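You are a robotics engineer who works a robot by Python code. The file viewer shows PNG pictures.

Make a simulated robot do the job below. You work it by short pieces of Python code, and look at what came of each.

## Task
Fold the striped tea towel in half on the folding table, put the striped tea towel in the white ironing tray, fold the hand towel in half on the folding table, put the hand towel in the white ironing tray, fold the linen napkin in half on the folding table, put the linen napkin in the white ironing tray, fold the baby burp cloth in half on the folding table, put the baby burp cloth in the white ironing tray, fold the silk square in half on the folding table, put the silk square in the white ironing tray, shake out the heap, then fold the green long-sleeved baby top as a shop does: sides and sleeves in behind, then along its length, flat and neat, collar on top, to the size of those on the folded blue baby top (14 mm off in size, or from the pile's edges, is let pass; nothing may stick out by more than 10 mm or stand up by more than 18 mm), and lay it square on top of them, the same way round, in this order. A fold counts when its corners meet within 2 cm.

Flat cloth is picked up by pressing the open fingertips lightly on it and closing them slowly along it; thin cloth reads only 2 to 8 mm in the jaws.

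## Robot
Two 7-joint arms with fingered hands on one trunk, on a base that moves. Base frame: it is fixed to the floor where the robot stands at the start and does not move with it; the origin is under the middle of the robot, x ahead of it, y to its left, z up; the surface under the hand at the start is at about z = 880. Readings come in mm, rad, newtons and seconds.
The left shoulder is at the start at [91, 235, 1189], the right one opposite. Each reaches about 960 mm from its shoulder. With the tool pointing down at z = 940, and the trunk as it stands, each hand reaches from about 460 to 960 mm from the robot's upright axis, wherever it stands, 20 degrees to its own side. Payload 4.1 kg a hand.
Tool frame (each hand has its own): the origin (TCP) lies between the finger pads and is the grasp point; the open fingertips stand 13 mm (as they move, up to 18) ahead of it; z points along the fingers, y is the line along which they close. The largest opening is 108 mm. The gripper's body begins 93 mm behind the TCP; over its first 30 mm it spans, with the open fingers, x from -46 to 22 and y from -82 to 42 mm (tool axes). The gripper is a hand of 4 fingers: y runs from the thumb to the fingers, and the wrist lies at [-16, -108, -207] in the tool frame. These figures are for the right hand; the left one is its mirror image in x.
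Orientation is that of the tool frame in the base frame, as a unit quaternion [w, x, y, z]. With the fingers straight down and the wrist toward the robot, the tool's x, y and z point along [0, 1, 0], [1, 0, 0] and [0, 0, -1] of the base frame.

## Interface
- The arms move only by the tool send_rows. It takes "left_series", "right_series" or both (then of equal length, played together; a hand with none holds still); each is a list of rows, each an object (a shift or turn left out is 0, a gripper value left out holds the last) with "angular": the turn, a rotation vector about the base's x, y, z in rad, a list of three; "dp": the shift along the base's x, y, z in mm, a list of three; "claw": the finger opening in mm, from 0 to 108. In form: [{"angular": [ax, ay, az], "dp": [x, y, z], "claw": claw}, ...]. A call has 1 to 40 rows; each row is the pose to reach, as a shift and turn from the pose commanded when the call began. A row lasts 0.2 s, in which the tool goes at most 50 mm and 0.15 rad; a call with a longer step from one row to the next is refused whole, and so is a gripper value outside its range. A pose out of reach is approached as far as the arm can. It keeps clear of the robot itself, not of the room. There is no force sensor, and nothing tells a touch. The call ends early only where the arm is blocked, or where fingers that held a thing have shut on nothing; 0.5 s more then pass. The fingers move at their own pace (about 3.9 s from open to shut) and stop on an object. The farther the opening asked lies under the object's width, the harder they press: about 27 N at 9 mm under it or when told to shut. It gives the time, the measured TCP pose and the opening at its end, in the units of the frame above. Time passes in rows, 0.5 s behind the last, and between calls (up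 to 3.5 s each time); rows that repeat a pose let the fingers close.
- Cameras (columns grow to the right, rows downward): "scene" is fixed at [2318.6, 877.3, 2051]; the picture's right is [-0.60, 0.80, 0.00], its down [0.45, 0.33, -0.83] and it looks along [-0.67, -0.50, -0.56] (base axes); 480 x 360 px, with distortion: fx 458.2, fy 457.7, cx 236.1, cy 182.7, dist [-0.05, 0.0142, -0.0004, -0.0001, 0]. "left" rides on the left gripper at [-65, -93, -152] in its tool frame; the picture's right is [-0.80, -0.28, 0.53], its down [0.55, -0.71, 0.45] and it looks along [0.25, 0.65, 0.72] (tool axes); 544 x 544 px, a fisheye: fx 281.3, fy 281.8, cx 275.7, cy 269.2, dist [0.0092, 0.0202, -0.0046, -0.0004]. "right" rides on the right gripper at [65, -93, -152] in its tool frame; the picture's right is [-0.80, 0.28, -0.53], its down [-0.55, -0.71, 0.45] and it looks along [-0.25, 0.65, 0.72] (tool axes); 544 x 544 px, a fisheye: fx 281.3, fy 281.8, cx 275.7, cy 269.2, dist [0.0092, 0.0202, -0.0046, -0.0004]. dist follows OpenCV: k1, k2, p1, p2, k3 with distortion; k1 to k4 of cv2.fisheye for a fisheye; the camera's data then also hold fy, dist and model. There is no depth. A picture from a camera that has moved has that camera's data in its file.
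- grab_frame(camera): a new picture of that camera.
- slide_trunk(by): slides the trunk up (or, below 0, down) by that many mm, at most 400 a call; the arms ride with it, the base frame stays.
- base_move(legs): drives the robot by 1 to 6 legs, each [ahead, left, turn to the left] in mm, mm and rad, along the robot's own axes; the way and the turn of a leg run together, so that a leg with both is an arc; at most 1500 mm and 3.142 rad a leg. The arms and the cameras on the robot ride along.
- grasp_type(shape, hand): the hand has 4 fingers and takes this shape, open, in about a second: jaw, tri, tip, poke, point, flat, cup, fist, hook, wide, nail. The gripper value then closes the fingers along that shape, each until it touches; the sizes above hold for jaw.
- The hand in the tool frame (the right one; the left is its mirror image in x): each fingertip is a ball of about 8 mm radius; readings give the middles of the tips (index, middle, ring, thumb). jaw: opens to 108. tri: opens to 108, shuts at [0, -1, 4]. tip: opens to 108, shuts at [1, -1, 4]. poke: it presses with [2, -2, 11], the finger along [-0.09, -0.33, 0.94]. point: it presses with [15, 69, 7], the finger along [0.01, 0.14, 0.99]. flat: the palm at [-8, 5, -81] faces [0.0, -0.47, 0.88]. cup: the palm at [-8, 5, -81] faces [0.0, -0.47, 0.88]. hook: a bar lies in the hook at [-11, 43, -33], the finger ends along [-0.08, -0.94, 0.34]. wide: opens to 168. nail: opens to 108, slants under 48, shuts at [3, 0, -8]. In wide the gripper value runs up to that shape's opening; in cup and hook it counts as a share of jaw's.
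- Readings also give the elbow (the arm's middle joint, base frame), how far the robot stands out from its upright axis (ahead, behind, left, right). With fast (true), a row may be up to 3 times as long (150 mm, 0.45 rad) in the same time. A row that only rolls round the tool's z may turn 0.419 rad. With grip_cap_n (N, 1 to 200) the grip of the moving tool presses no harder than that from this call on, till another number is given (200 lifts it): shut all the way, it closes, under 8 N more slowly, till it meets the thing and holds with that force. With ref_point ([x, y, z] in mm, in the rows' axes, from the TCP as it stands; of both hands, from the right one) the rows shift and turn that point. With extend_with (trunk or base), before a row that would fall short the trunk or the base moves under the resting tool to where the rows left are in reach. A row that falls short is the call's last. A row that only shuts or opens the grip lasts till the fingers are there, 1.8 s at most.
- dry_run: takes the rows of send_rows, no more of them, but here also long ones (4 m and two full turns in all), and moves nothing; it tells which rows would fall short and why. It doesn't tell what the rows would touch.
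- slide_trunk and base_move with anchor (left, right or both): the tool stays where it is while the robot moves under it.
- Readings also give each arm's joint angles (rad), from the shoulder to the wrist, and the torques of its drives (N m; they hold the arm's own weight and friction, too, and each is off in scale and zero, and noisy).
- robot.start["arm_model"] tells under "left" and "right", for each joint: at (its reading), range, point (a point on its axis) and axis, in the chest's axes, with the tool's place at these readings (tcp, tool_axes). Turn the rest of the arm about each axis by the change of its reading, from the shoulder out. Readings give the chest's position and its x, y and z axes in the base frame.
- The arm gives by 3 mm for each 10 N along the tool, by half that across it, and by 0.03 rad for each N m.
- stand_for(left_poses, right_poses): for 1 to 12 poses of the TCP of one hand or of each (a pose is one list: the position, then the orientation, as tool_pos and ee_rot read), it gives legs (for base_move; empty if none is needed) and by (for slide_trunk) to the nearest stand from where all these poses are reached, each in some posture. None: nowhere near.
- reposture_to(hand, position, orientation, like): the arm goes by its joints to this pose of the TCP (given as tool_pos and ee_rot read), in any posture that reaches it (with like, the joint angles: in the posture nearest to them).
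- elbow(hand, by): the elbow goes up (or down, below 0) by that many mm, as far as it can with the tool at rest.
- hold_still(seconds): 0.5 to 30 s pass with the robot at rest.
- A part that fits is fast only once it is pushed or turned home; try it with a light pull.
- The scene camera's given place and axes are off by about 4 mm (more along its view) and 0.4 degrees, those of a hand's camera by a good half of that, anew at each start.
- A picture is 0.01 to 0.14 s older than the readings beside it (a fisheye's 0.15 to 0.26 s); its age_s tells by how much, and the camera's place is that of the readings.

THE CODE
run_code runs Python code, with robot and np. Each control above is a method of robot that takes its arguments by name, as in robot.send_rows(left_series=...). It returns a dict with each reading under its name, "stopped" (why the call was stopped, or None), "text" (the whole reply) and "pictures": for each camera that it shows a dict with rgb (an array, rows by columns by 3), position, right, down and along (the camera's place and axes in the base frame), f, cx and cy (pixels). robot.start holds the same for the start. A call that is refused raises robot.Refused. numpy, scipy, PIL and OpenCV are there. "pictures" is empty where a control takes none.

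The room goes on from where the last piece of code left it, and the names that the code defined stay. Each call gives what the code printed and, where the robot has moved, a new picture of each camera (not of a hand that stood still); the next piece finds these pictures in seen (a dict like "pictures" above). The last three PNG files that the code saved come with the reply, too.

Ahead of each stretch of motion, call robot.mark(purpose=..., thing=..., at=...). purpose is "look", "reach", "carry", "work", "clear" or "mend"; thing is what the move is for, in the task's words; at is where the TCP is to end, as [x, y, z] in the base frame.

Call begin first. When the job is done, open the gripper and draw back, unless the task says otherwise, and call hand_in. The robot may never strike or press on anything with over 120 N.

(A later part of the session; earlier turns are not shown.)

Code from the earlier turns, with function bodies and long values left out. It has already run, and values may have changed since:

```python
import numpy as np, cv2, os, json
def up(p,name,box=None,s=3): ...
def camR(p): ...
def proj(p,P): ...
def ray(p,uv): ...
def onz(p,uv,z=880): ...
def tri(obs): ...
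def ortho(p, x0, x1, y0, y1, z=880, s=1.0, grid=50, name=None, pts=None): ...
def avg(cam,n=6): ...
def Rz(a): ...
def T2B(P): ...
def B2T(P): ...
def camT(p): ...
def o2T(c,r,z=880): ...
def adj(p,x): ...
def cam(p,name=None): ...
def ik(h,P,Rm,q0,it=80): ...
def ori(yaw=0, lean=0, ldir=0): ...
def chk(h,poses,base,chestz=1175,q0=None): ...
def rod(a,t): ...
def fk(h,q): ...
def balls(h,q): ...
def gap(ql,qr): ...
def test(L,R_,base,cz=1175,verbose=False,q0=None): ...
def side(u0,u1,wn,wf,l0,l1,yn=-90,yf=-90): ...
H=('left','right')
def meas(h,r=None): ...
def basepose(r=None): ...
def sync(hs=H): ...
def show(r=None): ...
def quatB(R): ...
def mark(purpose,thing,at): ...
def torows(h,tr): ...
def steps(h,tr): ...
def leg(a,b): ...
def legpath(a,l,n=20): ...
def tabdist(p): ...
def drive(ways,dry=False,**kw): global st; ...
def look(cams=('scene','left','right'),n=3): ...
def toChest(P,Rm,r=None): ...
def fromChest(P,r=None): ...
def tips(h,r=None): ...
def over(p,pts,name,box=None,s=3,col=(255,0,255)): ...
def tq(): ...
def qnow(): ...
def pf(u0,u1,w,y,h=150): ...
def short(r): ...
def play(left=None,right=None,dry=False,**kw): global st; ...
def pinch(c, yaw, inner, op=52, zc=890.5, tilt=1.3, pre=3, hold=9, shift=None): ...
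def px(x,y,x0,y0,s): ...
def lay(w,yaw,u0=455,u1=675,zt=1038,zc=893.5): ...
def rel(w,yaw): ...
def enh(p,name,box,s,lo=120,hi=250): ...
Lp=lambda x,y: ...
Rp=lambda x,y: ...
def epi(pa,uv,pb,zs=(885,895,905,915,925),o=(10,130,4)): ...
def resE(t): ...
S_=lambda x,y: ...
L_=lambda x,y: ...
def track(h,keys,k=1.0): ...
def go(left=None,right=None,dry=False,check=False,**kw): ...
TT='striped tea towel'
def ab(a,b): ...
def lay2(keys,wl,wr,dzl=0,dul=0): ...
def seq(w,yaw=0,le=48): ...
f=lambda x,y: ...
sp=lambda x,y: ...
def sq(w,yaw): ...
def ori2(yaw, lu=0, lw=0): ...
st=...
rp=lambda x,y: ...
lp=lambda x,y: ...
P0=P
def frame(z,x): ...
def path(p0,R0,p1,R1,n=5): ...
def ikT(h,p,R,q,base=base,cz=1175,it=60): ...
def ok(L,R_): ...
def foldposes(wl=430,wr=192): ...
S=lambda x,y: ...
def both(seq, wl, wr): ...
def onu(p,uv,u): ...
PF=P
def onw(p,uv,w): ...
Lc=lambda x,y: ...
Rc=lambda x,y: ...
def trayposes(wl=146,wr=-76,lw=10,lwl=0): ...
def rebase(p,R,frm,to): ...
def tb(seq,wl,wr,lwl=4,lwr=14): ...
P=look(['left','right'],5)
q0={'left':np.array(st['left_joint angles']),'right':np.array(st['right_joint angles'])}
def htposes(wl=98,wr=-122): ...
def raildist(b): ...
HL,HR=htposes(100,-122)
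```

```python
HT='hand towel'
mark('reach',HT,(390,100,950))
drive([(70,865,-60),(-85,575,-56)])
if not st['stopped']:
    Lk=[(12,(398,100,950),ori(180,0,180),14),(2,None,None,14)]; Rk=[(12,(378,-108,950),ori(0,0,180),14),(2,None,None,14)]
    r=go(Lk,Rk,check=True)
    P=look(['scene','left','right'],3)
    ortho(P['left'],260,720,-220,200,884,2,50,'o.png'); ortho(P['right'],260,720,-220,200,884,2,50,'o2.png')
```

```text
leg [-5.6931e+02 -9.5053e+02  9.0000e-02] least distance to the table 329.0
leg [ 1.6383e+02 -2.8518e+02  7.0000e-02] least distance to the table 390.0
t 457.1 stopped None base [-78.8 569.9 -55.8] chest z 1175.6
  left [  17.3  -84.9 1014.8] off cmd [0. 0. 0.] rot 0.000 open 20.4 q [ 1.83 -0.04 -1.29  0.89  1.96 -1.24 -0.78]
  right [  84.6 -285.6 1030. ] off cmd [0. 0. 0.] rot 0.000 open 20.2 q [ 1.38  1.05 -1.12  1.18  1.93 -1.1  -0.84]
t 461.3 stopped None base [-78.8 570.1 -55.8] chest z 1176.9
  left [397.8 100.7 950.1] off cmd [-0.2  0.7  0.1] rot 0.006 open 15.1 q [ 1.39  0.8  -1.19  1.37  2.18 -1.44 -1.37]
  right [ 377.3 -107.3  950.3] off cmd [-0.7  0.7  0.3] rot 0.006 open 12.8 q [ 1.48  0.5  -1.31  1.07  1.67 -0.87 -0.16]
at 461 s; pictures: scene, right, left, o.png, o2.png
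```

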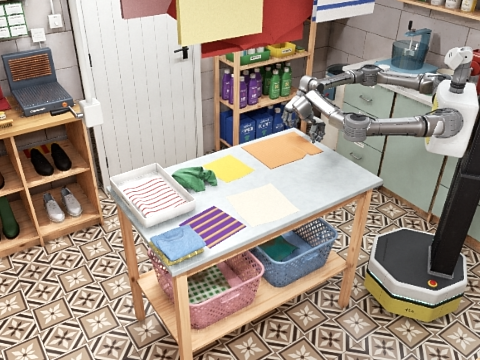

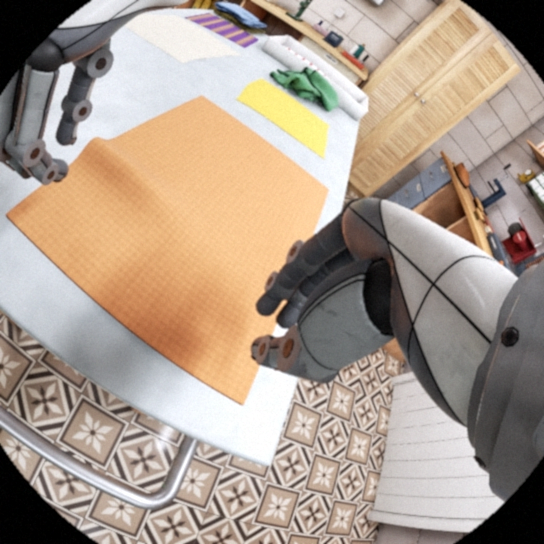

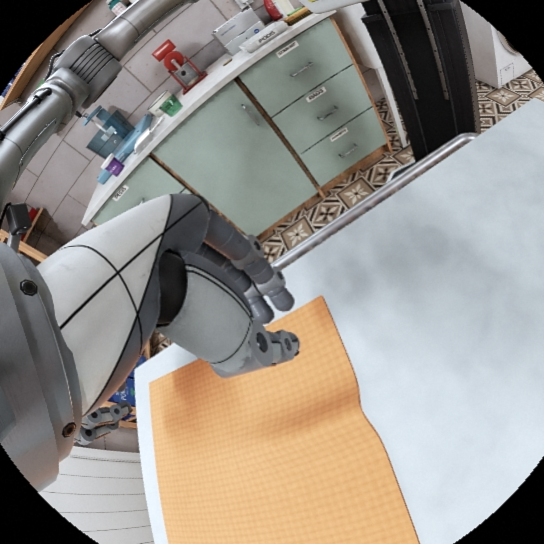

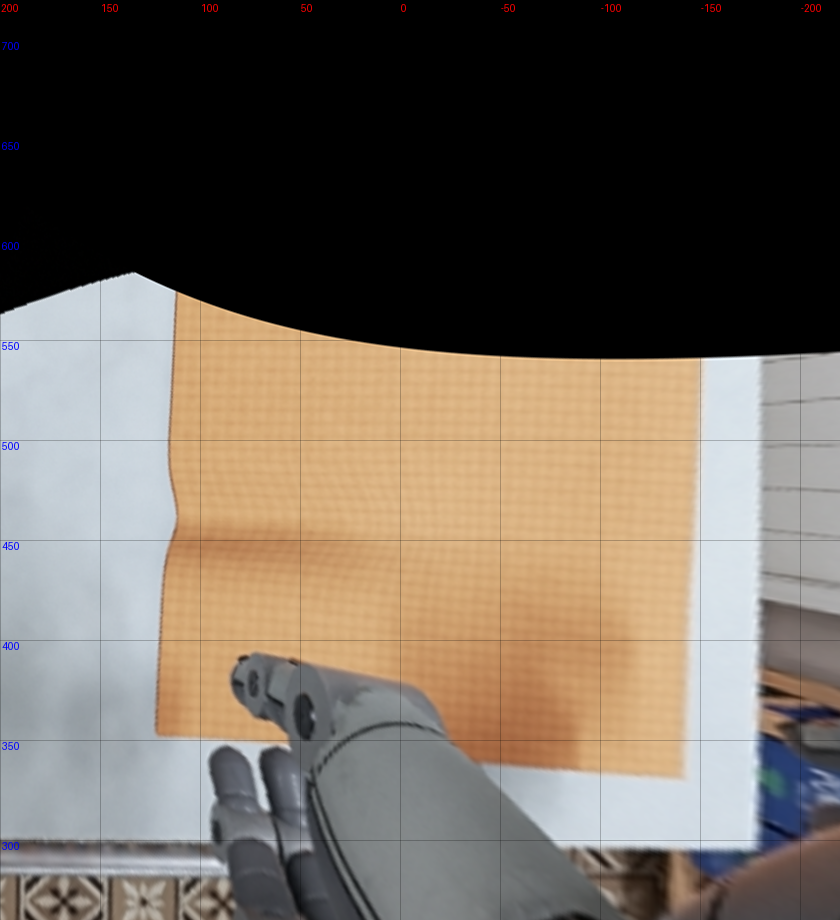

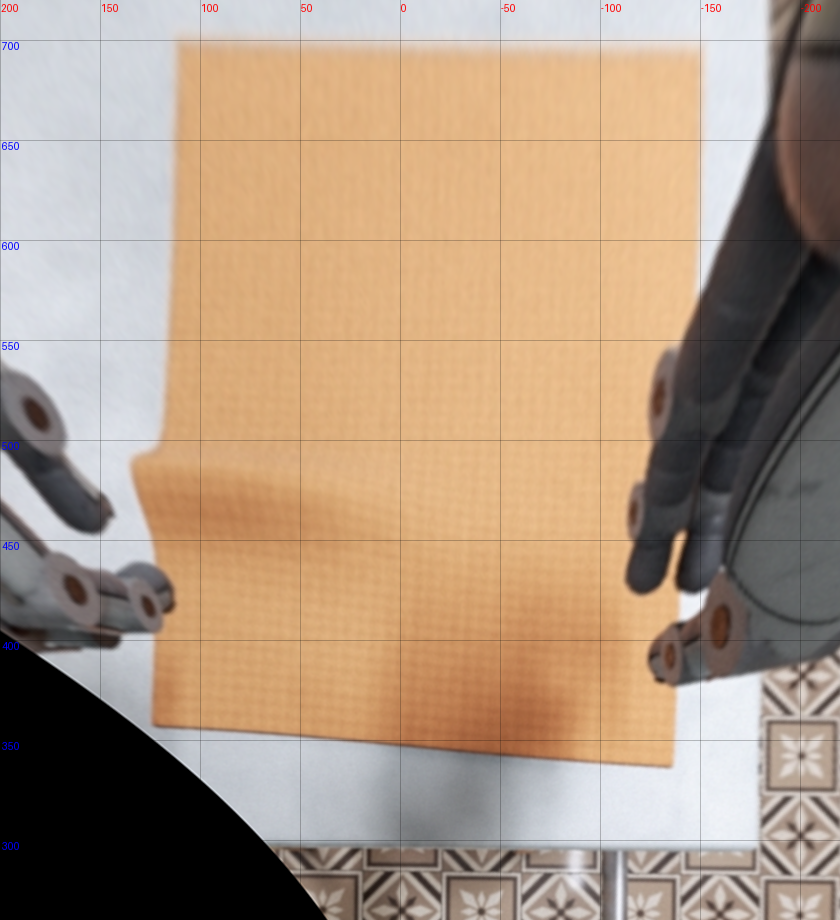

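```python
mark('reach',HT,(310,-112,893))
Lk=[(4,(395,100,899),None,14),(2,(395,100,893),None,14),(1,None,None,14),(7,(311,100,893),None,14),(1,None,None,14),(2,(309,100,912),None,14),(8,(248,100,905),ori(180,55,180),34),(2,None,None,34)]
Rk=[(4,(374,-112,899),None,14),(2,(374,-112,893),None,14),(1,None,None,14),(7,(310,-112,893),None,14),(1,None,None,14),(2,(308,-112,912),None,14),(8,(248,-114,905),ori(0,55,180),34),(2,None,None,34)]
r=go(Lk,Rk,check=True)
P=look(['scene','left','right'],3)
ortho(P['left'],230,560,-220,200,884,2.2,50,'o.png'); up(P['right'],'r.png',(0,120,400,500),2.5); up(P['left'],'l.png',(60,220,440,544),2.6)
```

```text
t 467.8 stopped None base [-78.8 570.1 -55.8] chest z 1176.2
  left [246.8  99.7 905.5] off cmd [-1.2 -0.3  0.5] rot 0.006 open 32.3 q [ 1.72  0.39 -1.71  1.83  1.5  -1.4  -0.39]
  right [ 247.9 -112.8  904.6] off cmd [-0.1  1.2 -0.4] rot 0.006 open 33.0 q [ 0.6   0.68 -0.46  1.55  2.08 -0.48 -1.16]
at 468 s; pictures: scene, right, left, o.png, r.png, l.png
```

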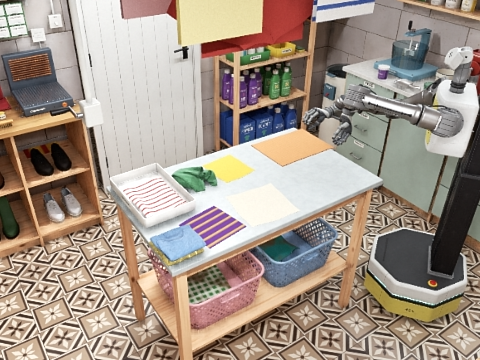

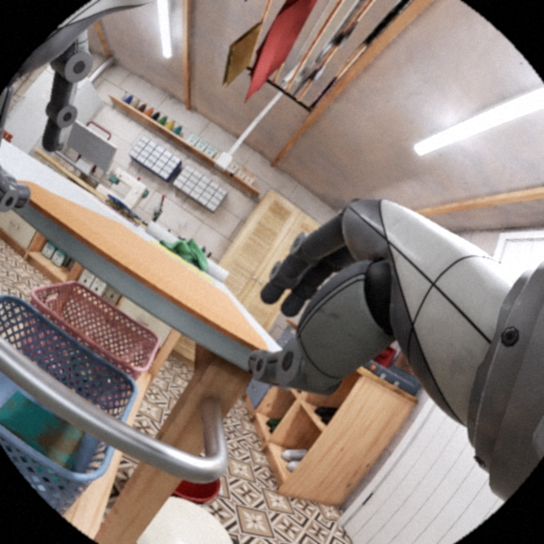

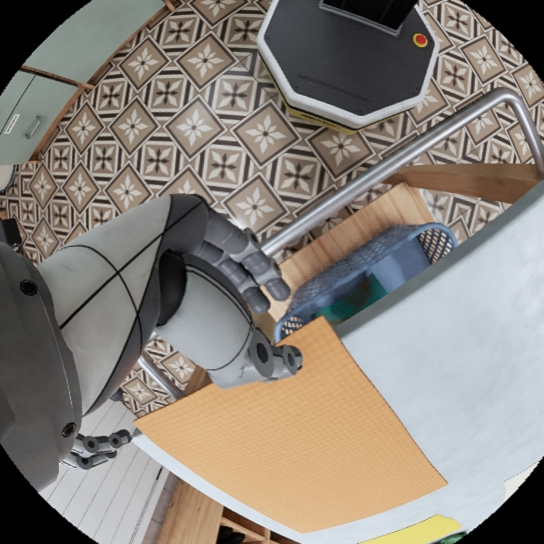

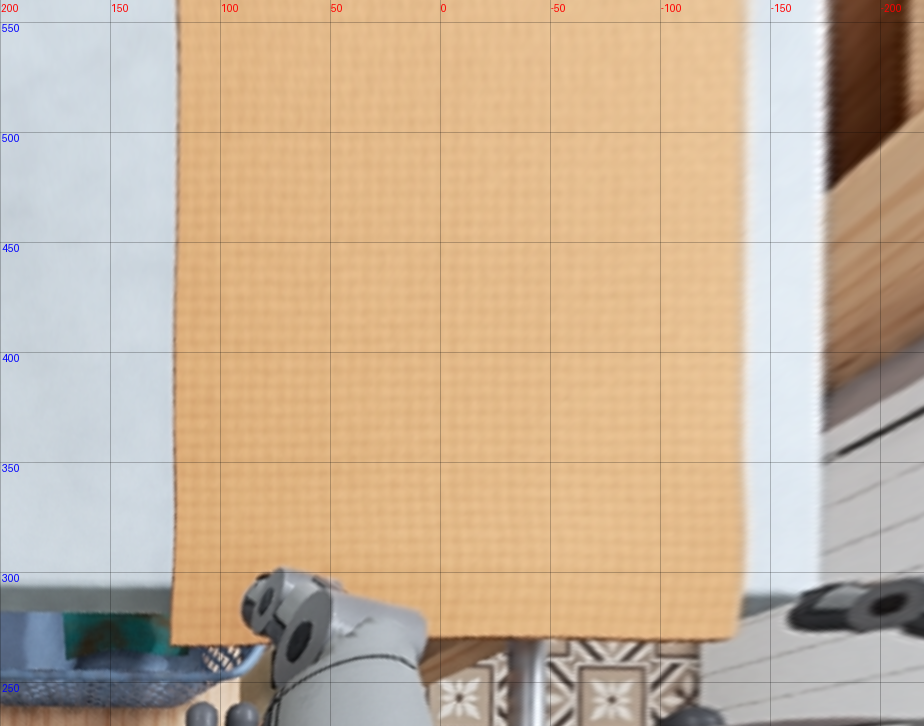

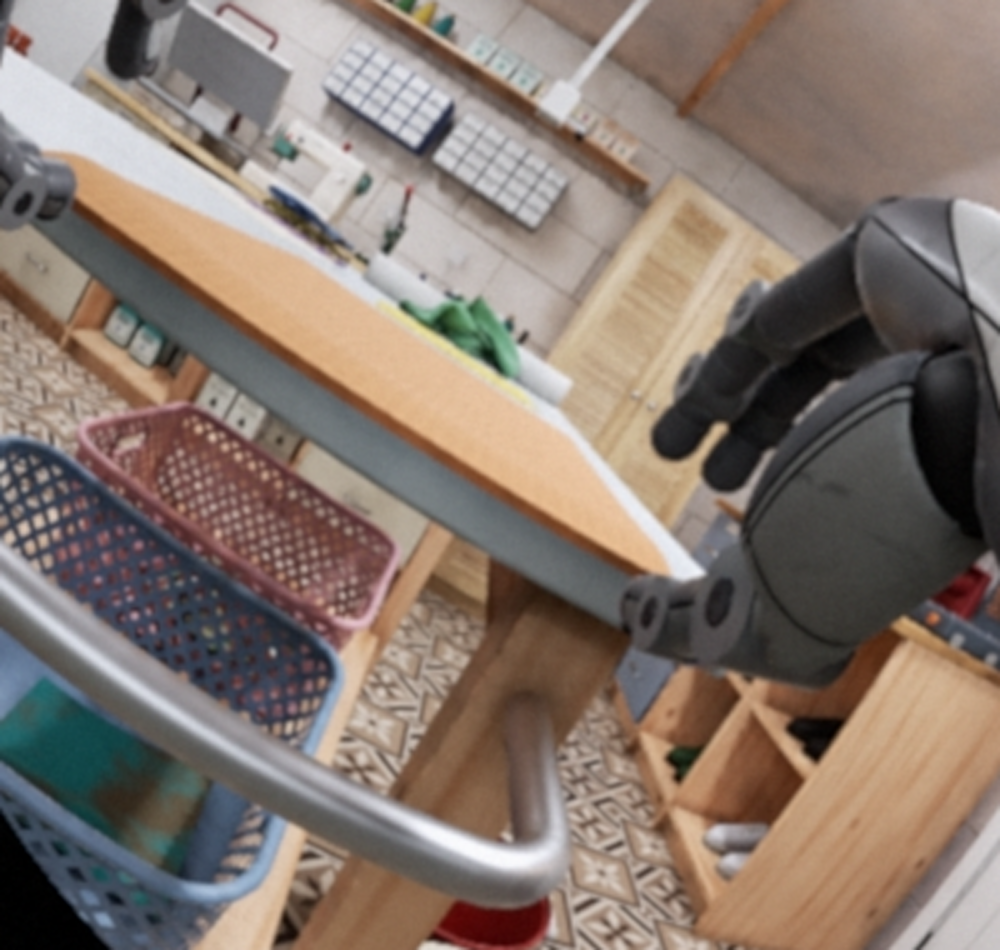

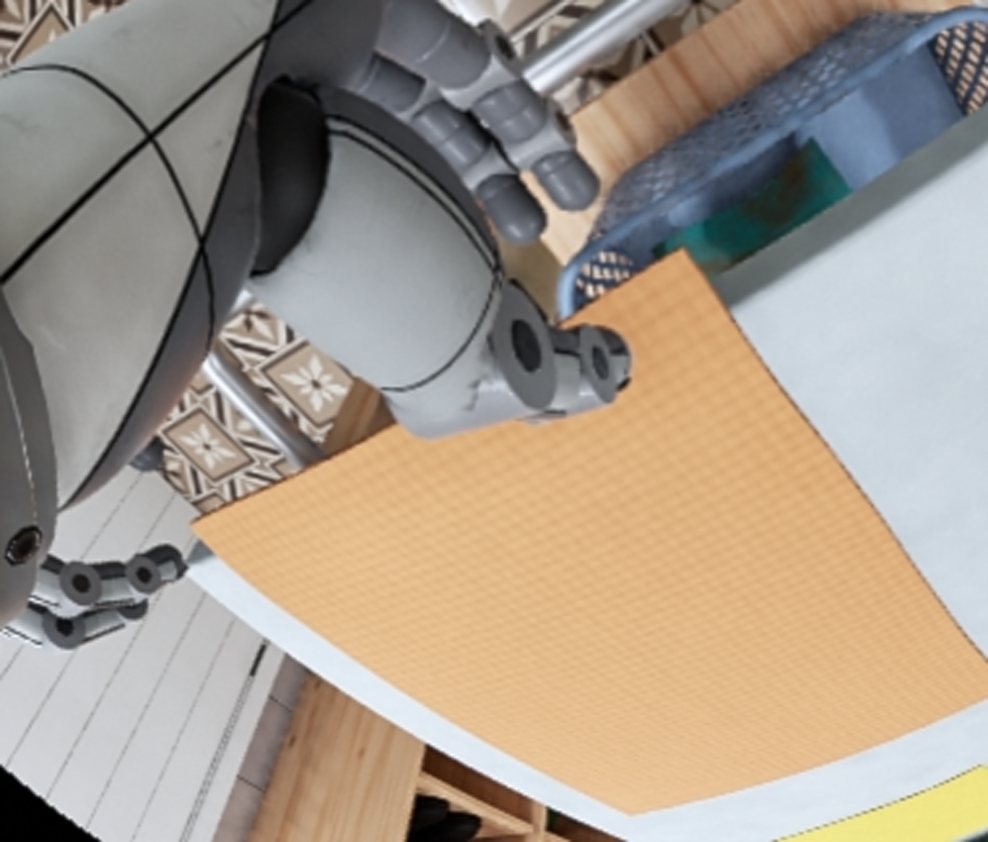

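```python
def edgegrip(ue,wl,wr,bite=18,z=883,n0=5):
    # ue: u of the cloth's edge (left,right); lower digit goes deep first, then rises straight
    out=[]
    for u,w in zip(ue,(wl,wr)):
        t=u+bite-2.5
        out.append([(2,(t-28,w,z+2),None,30),(n0-2,(t+8,w,z-2),None,30),(1,None,None,30),(1,(t+7.5,w,z-2),None,0),(5,(t,w,z+1),None,0),(4,None,None,0)])
    return out
Lk,Rk=edgegrip((268,270),102,-118)
mark('reach',HT,(285,-118,884))
r=go(Lk,Rk,check=True)
for h in H: print(st[h+'_fingertips'])
mark('work',HT,(330,-116,1000))
r=go([(8,(335,100,1000),ori(180,30,180),0),(1,None,None,0)],[(8,(335,-116,1000),ori(0,30,180),0),(1,None,None,0)],check=True)
```

```text
t 473.8 stopped None base [-78.7 570.  -55.8] chest z 1176.4
  left [282.8 103.  884.7] off cmd [-0.7  1.   0.7] rot 0.006 open 0.0 q [ 1.67  0.44 -1.75  1.83  1.44 -1.37 -0.44]
  right [ 285.2 -117.7  886.5] off cmd [-0.3  0.3  2.5] rot 0.006 open 0.0 q [ 0.65  0.57 -0.45  1.41  2.07 -0.52 -1.23]
[[-12.7, 2.7, 4.5], [7.6, 3.8, 6.1], [27.3, 1.4, 0.6], [0.0, -10.5, 4.5]]
[[12.0, 8.0, 5.4], [-8.7, 8.7, 5.1], [-26.6, -3.3, -0.9], [1.2, -5.9, 2.0]]
t 477.2 stopped None base [-78.8 570.1 -55.8] chest z 1179.3
  left [335.1 101.3 999.5] off cmd [ 0.1  1.3 -0.5] rot 0.005 open 0.0 q [ 1.68  0.76 -1.46  1.77  1.86 -1.33 -0.87]
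  right [ 335.1 -115.6 1000.2] off cmd [0.1 0.4 0.2] rot 0.004 open 0.0 q [ 1.37  0.86 -1.38  1.54  1.67 -0.23 -0.1 ]
at 477 s; pictures: scene, right, left
```

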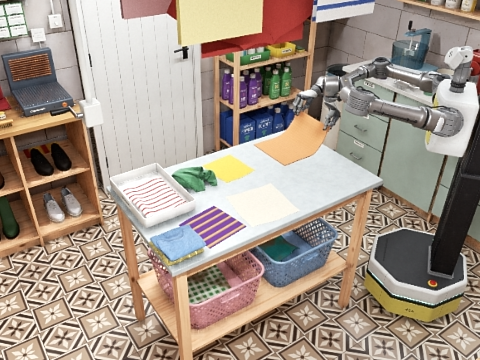

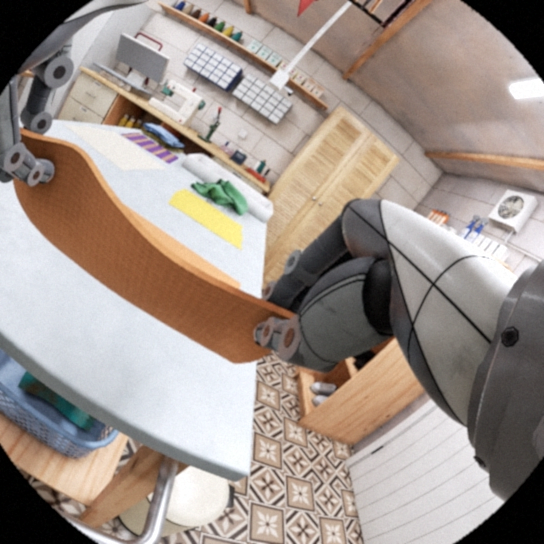

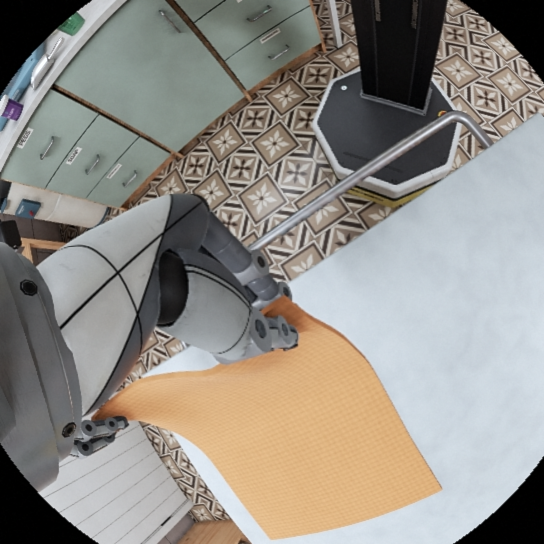

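```python
BB=(150,862,-60.5)
b=basepose()
pL,RL=rebase((268,426,1240),ori(180,10,180),BB,b); pR,RR=rebase((268,208,1240),ori(0,10,180),BB,b); print(pL,pR)
mark('work',HT,(268,208,1240))
Lk=[(5,(345,103,1130),ori(180,15,180),0),(5,(290,108,1232),ori(180,10,180),0),(7,pL,RL,0)]
Rk=[(5,(345,-113,1130),ori(0,15,180),0),(5,(292,-108,1232),ori(0,10,180),0),(7,pR,RR,0)]
print(ok(Lk,Rk))
q0={'left':np.array(st['left_joint angles']),'right':np.array(st['right_joint angles'])}
HL,HR=htposes(426,208); print(test(HL[6:],HR[6:],BB,q0=q0))
```

```text
[  74.90405272  145.32412644 1240.        ] [  92.9360309   -71.92883157 1240.        ]
OK
(0, np.float64(0.56), 106)
at 477 s; pictures: scene
```

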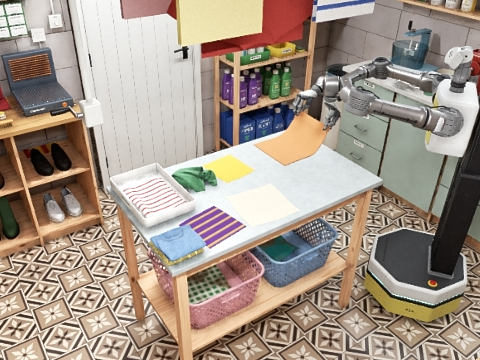

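```python
r=go(Lk,Rk,check=True)
if r and not r['stopped']:
    drive([(50,845,-59),BB])
    P=look(['scene','left','right'],3)
    up(P['scene'],'s.png',(325,60,425,200),7); up(P['left'],'l.png',None,1.8); up(P['right'],'r.png',None,1.8)
```

```text
t 481.3 stopped None base [-78.8 570.1 -55.8] chest z 1176.6
  left [  74.9  146.  1240.2] off cmd [0.  0.7 0.2] rot 0.001 open 0.0 q [ 2.08  0.66 -1.17  1.75  2.39 -1.27 -0.48]
  right [  93.   -70.9 1239.5] off cmd [ 0.1  1.1 -0.5] rot 0.004 open 0.0 q [ 1.72  1.4  -1.18  1.82  2.16 -1.03 -0.21]
leg [-1.6217e+02  2.5669e+02 -6.0000e-02] least distance to the table 386.0
leg [ 3.569e+01  9.495e+01 -3.000e-02] least distance to the table 415.0
t 484.9 stopped None base [148.7 858.5 -60.9] chest z 1176.6
  left [ 263.2  426.6 1240.1] off cmd [0. 0. 0.] rot 0.000 open 0.0 q [ 2.08  0.65 -1.17  1.75  2.39 -1.27 -0.48]
  right [ 262.6  209.4 1240.1] off cmd [0. 0. 0.] rot 0.000 open 0.0 q [ 1.72  1.4  -1.18  1.82  2.16 -1.03 -0.21]
at 488 s; pictures: scene, right, left, s.png, l.png, r.png
```

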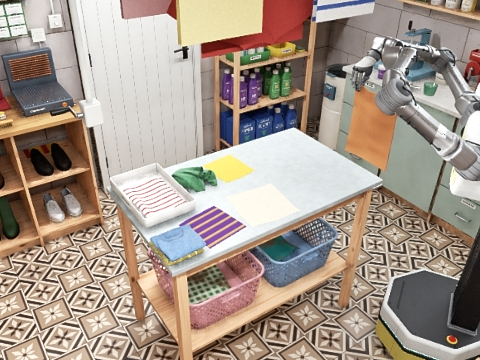

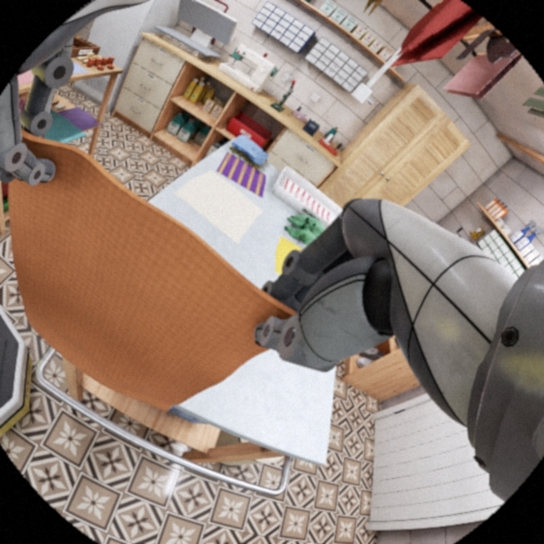

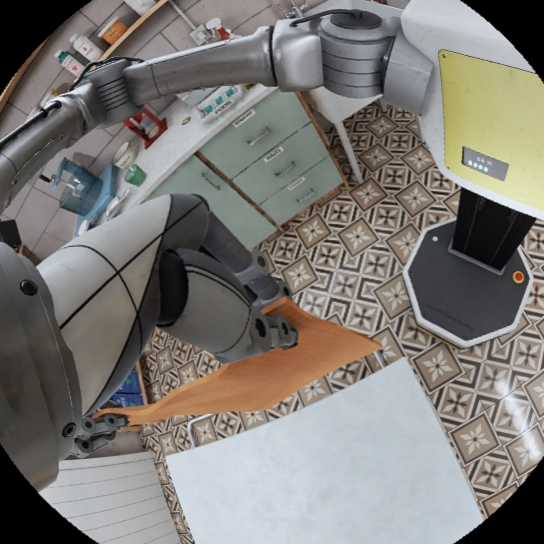

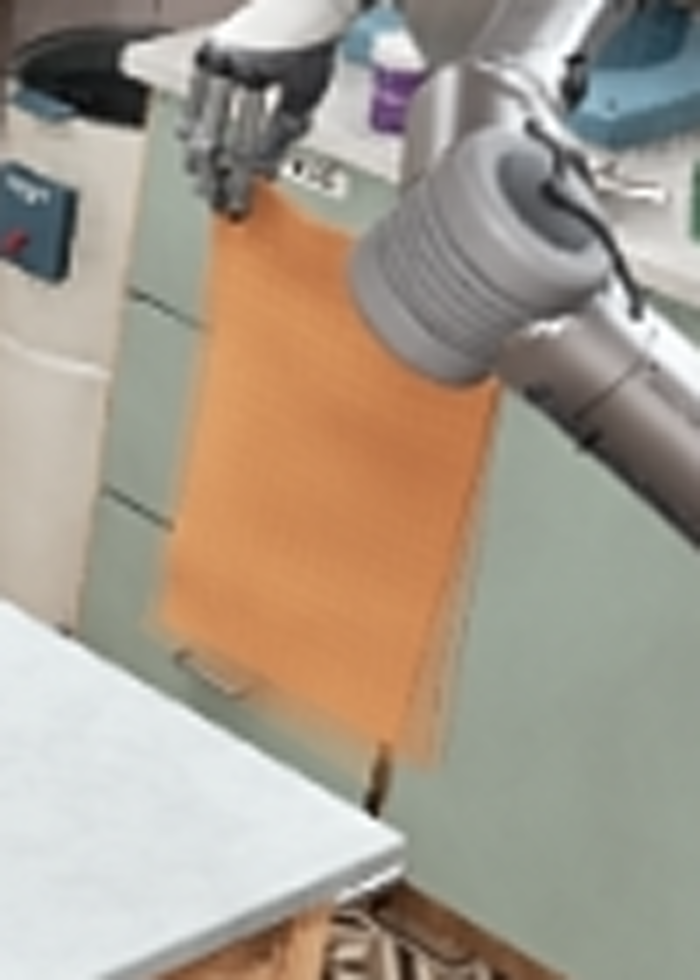

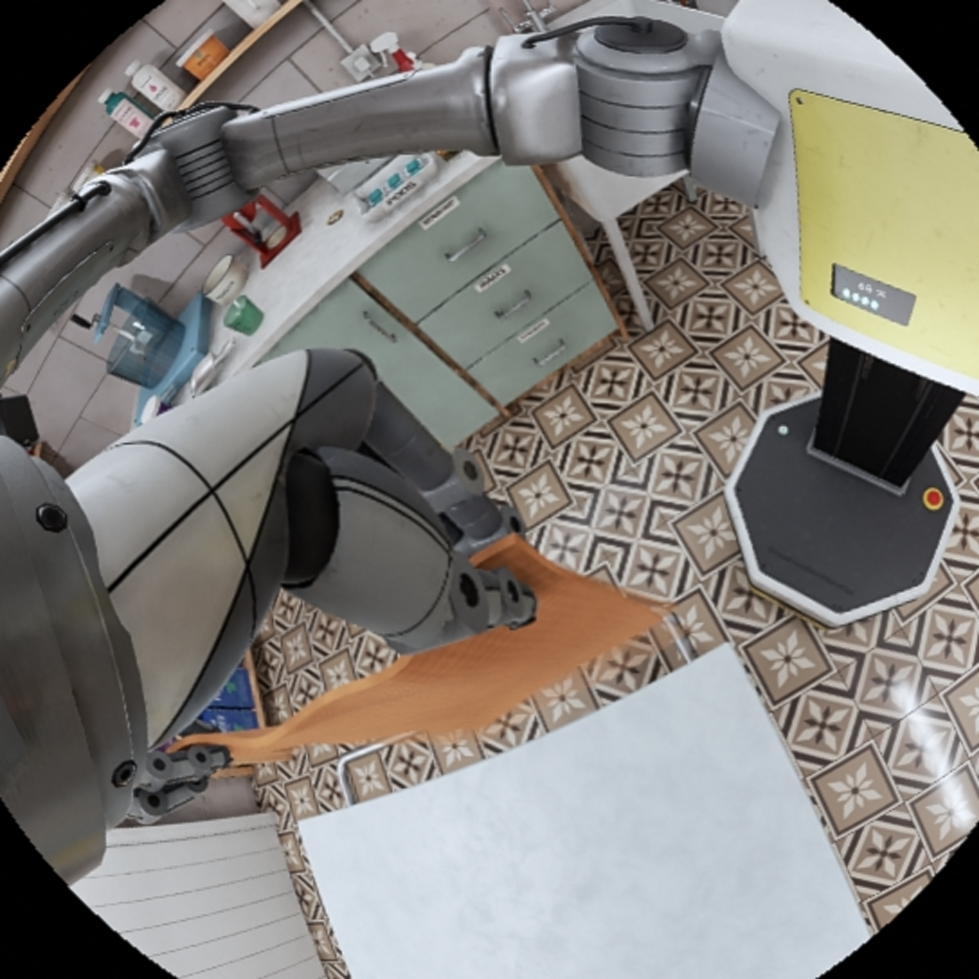

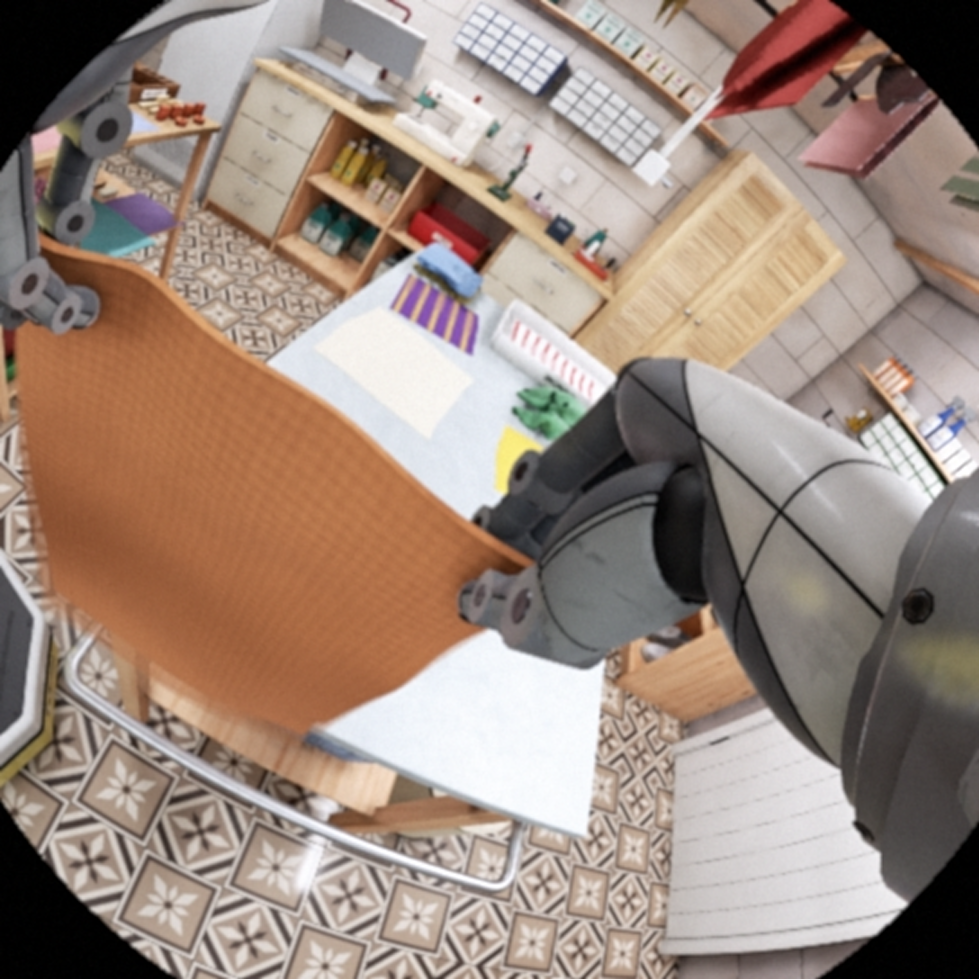

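```python
P=look(['scene','left','right'],1)
up(P['scene'],'s.png',(325,60,425,200),7); up(P['right'],'r.png',(0,280,300,480),3.3); ortho(P['left'],230,560,-220,520,880,1.4,50,'o.png')
print(np.round(onz(P['left'],(403.5,357),880)),np.round(onz(P['left'],(166,455.5),880)),np.round(onz(P['right'],(325.5,463),880)))
```

```text
[302. 475. 880.] [ 293. -177.  880.] [ 301. -182.  880.]
at 490 s; pictures: s.png, r.png, o.png
```

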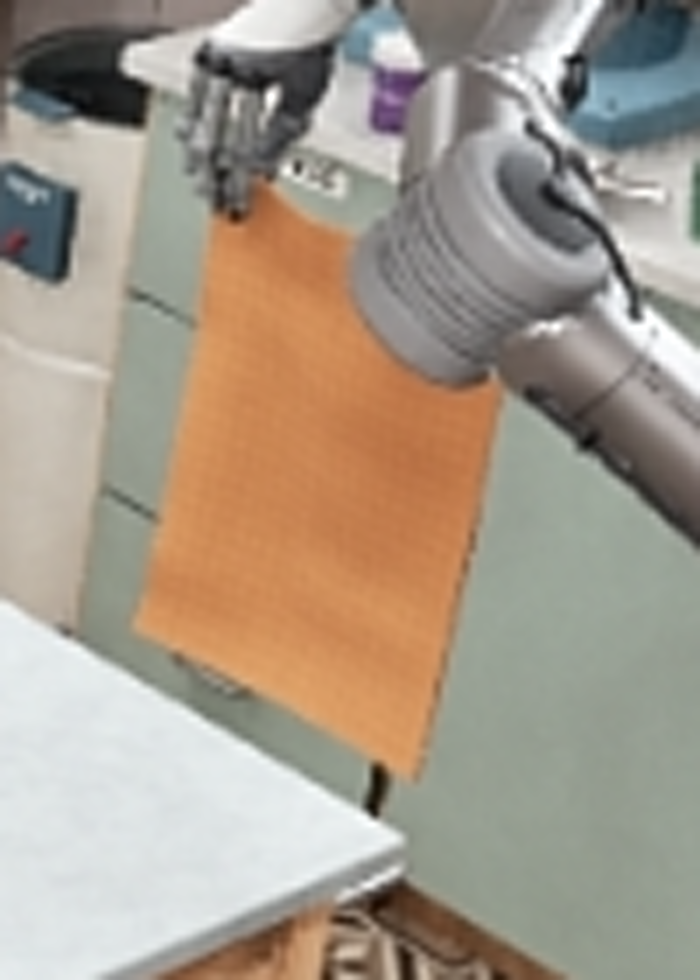

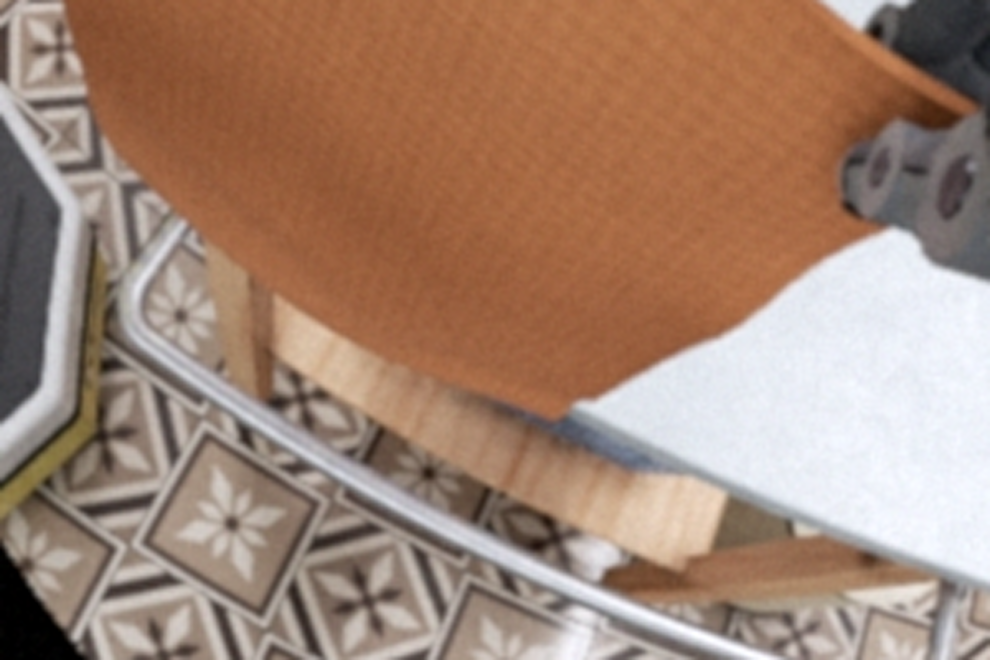

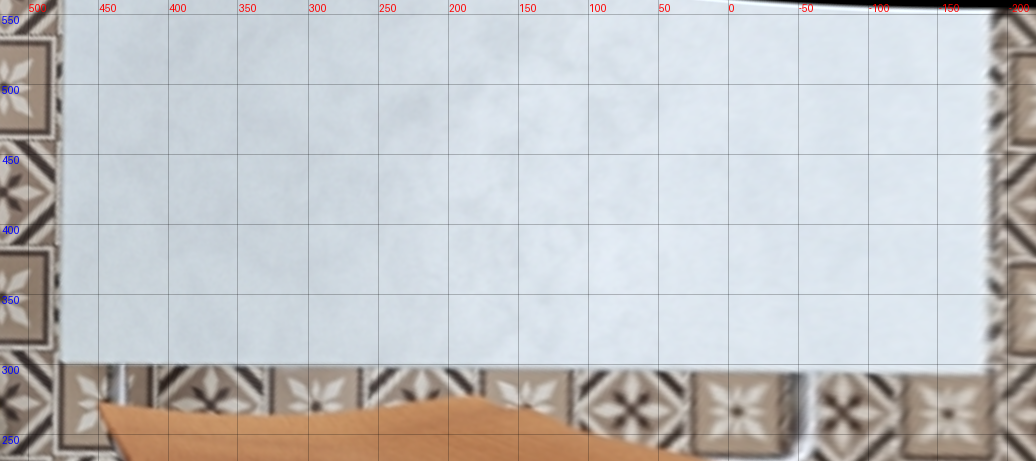

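```python
X=tri([(P['scene'],px(135,627,325,60,7)),(P['right'],px(560,420,0,280,3.3))]); print(X)
X2=tri([(P['scene'],px(418,778,325,60,7)),(P['right'],px(122,162,0,280,3.3))]); print(X2)
Lk,Rk=both([(4,266,1180,0,10),(6,362,1176,-4,10),(5,450,1095,-6,8),(5,530,1025,-6,4),(4,574,990,-6,0),(2,574,990,-6,0)],427,208)
mark('work',HT,(574,202,990))
r=go(Lk,Rk,check=True)
P=look(['scene','left','right'],3)
ortho(P['left'],230,660,100,500,884,2.2,50,'o.png'); up(P['scene'],'s.png',(280,90,400,210),7)
```

```text
(array([280.8365747 , 192.32917784, 905.16129812]), [3.3, 3.3])
(array([270.35235866, 447.72295542, 901.0848446 ]), [5.0, 5.0])
t 496.4 stopped None base [148.5 858.5 -60.9] chest z 1177.5
  left [575.3 421.3 990.4] off cmd [1.3 0.3 0.4] rot 0.004 open 0.0 q [ 1.45  1.03 -1.26  1.7   2.27 -1.29 -1.21]
  right [575.7 200.8 989.4] off cmd [ 1.7 -1.2 -0.6] rot 0.006 open 0.0 q [ 1.61  0.5  -1.42  1.15  1.78 -0.84 -0.13]
at 496 s; pictures: scene, right, left, o.png, s.png
```

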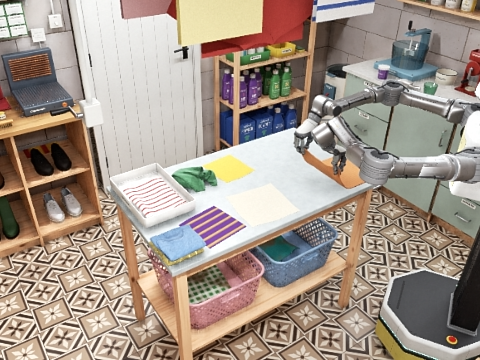

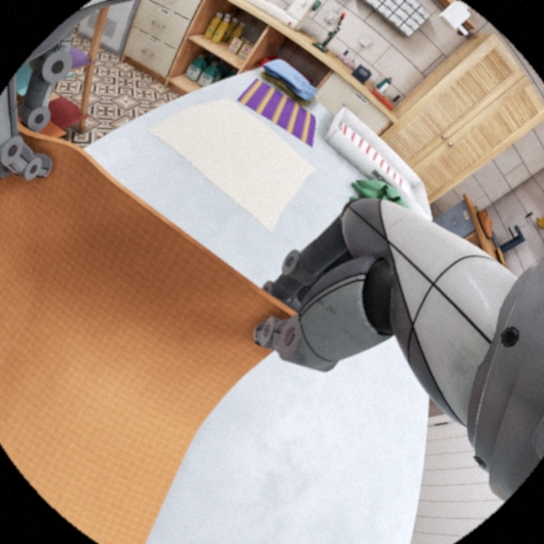

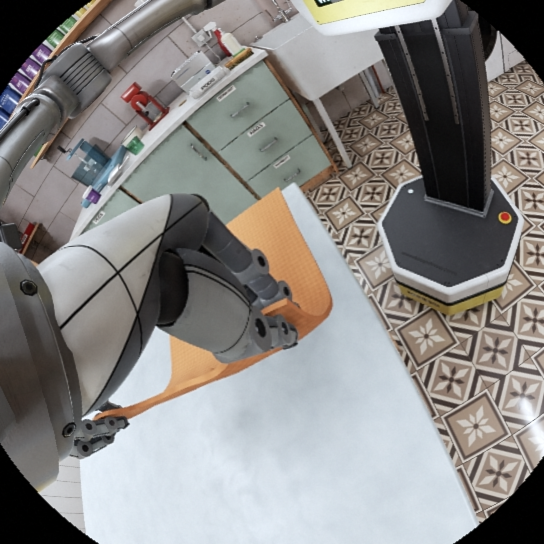

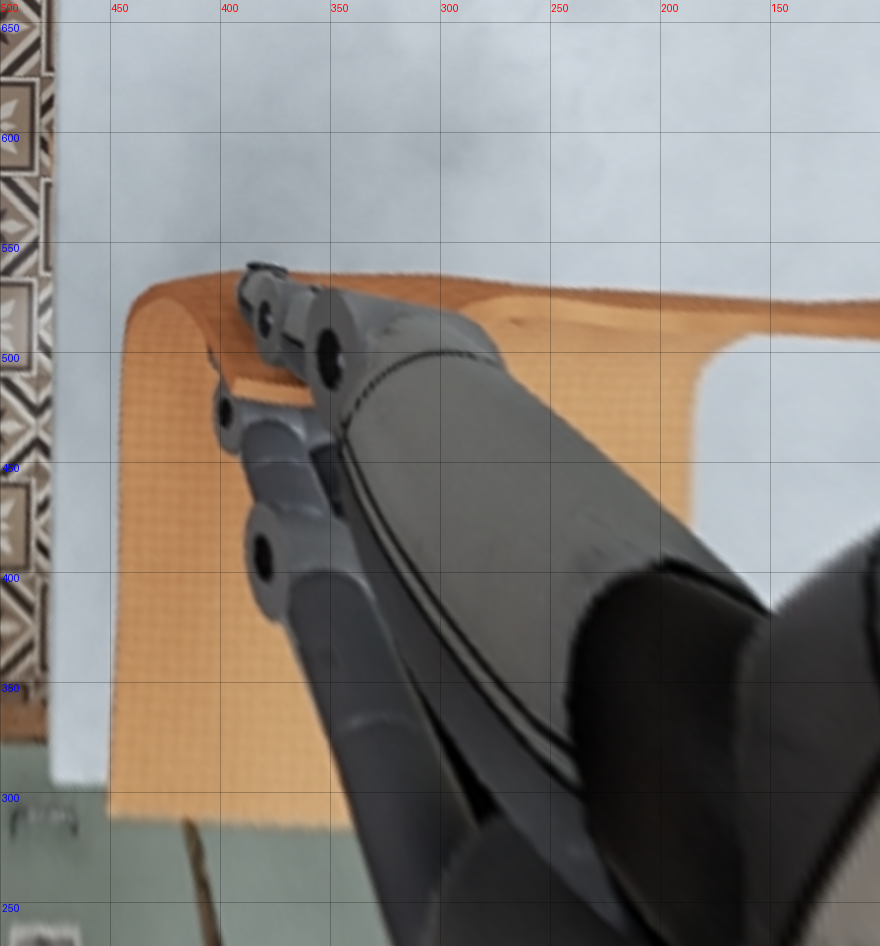

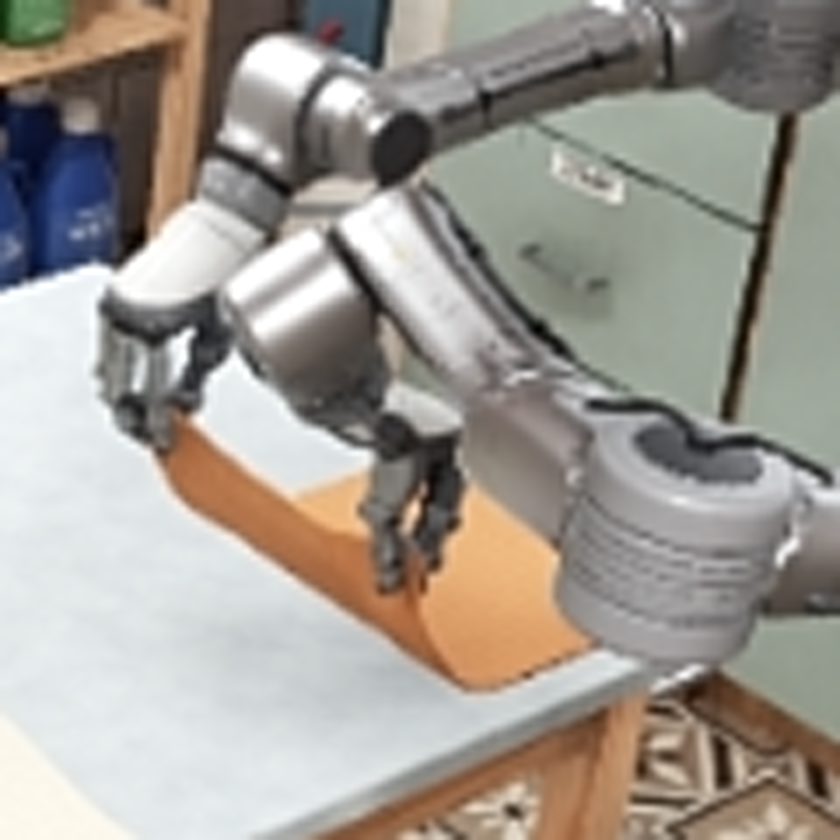

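```python
Lk,Rk=both([(2,586,990,-6,0),(1,586,990,-6,0),(3,540,1016,-4,5),(3,490,1036,-2,12),(4,430,1012,0,20),(4,374,966,2,30),(4,335,930,2,38),(2,335,930,2,38)],427,208)
for i in (0,1): Rk[i]=(Rk[i][0],(593,202,990),Rk[i][2],0)
mark('work',HT,(335,210,930))
r=go(Lk,Rk,check=True)
P=look(['scene','left','right'],3)
ortho(P['left'],230,560,100,500,884,2.4,50,'o.png'); ortho(P['right'],230,560,100,500,884,2.4,50,'o2.png'); up(P['right'],'r.png',(0,100,350,470),2.8)
```

```text
t 502.3 stopped None base [148.5 858.5 -60.9] chest z 1177.0
  left [336.3 429.8 930. ] off cmd [1.3 0.8 0. ] rot 0.003 open 0.0 q [ 1.82  0.44 -1.65  2.05  1.66 -1.15 -0.17]
  right [336.9 209.9 929.1] off cmd [ 1.9 -0.1 -0.9] rot 0.005 open 0.0 q [ 0.81  1.15 -0.93  1.92  2.   -0.26 -0.71]
at 502 s; pictures: scene, right, left, o.png, o2.png, r.png
```

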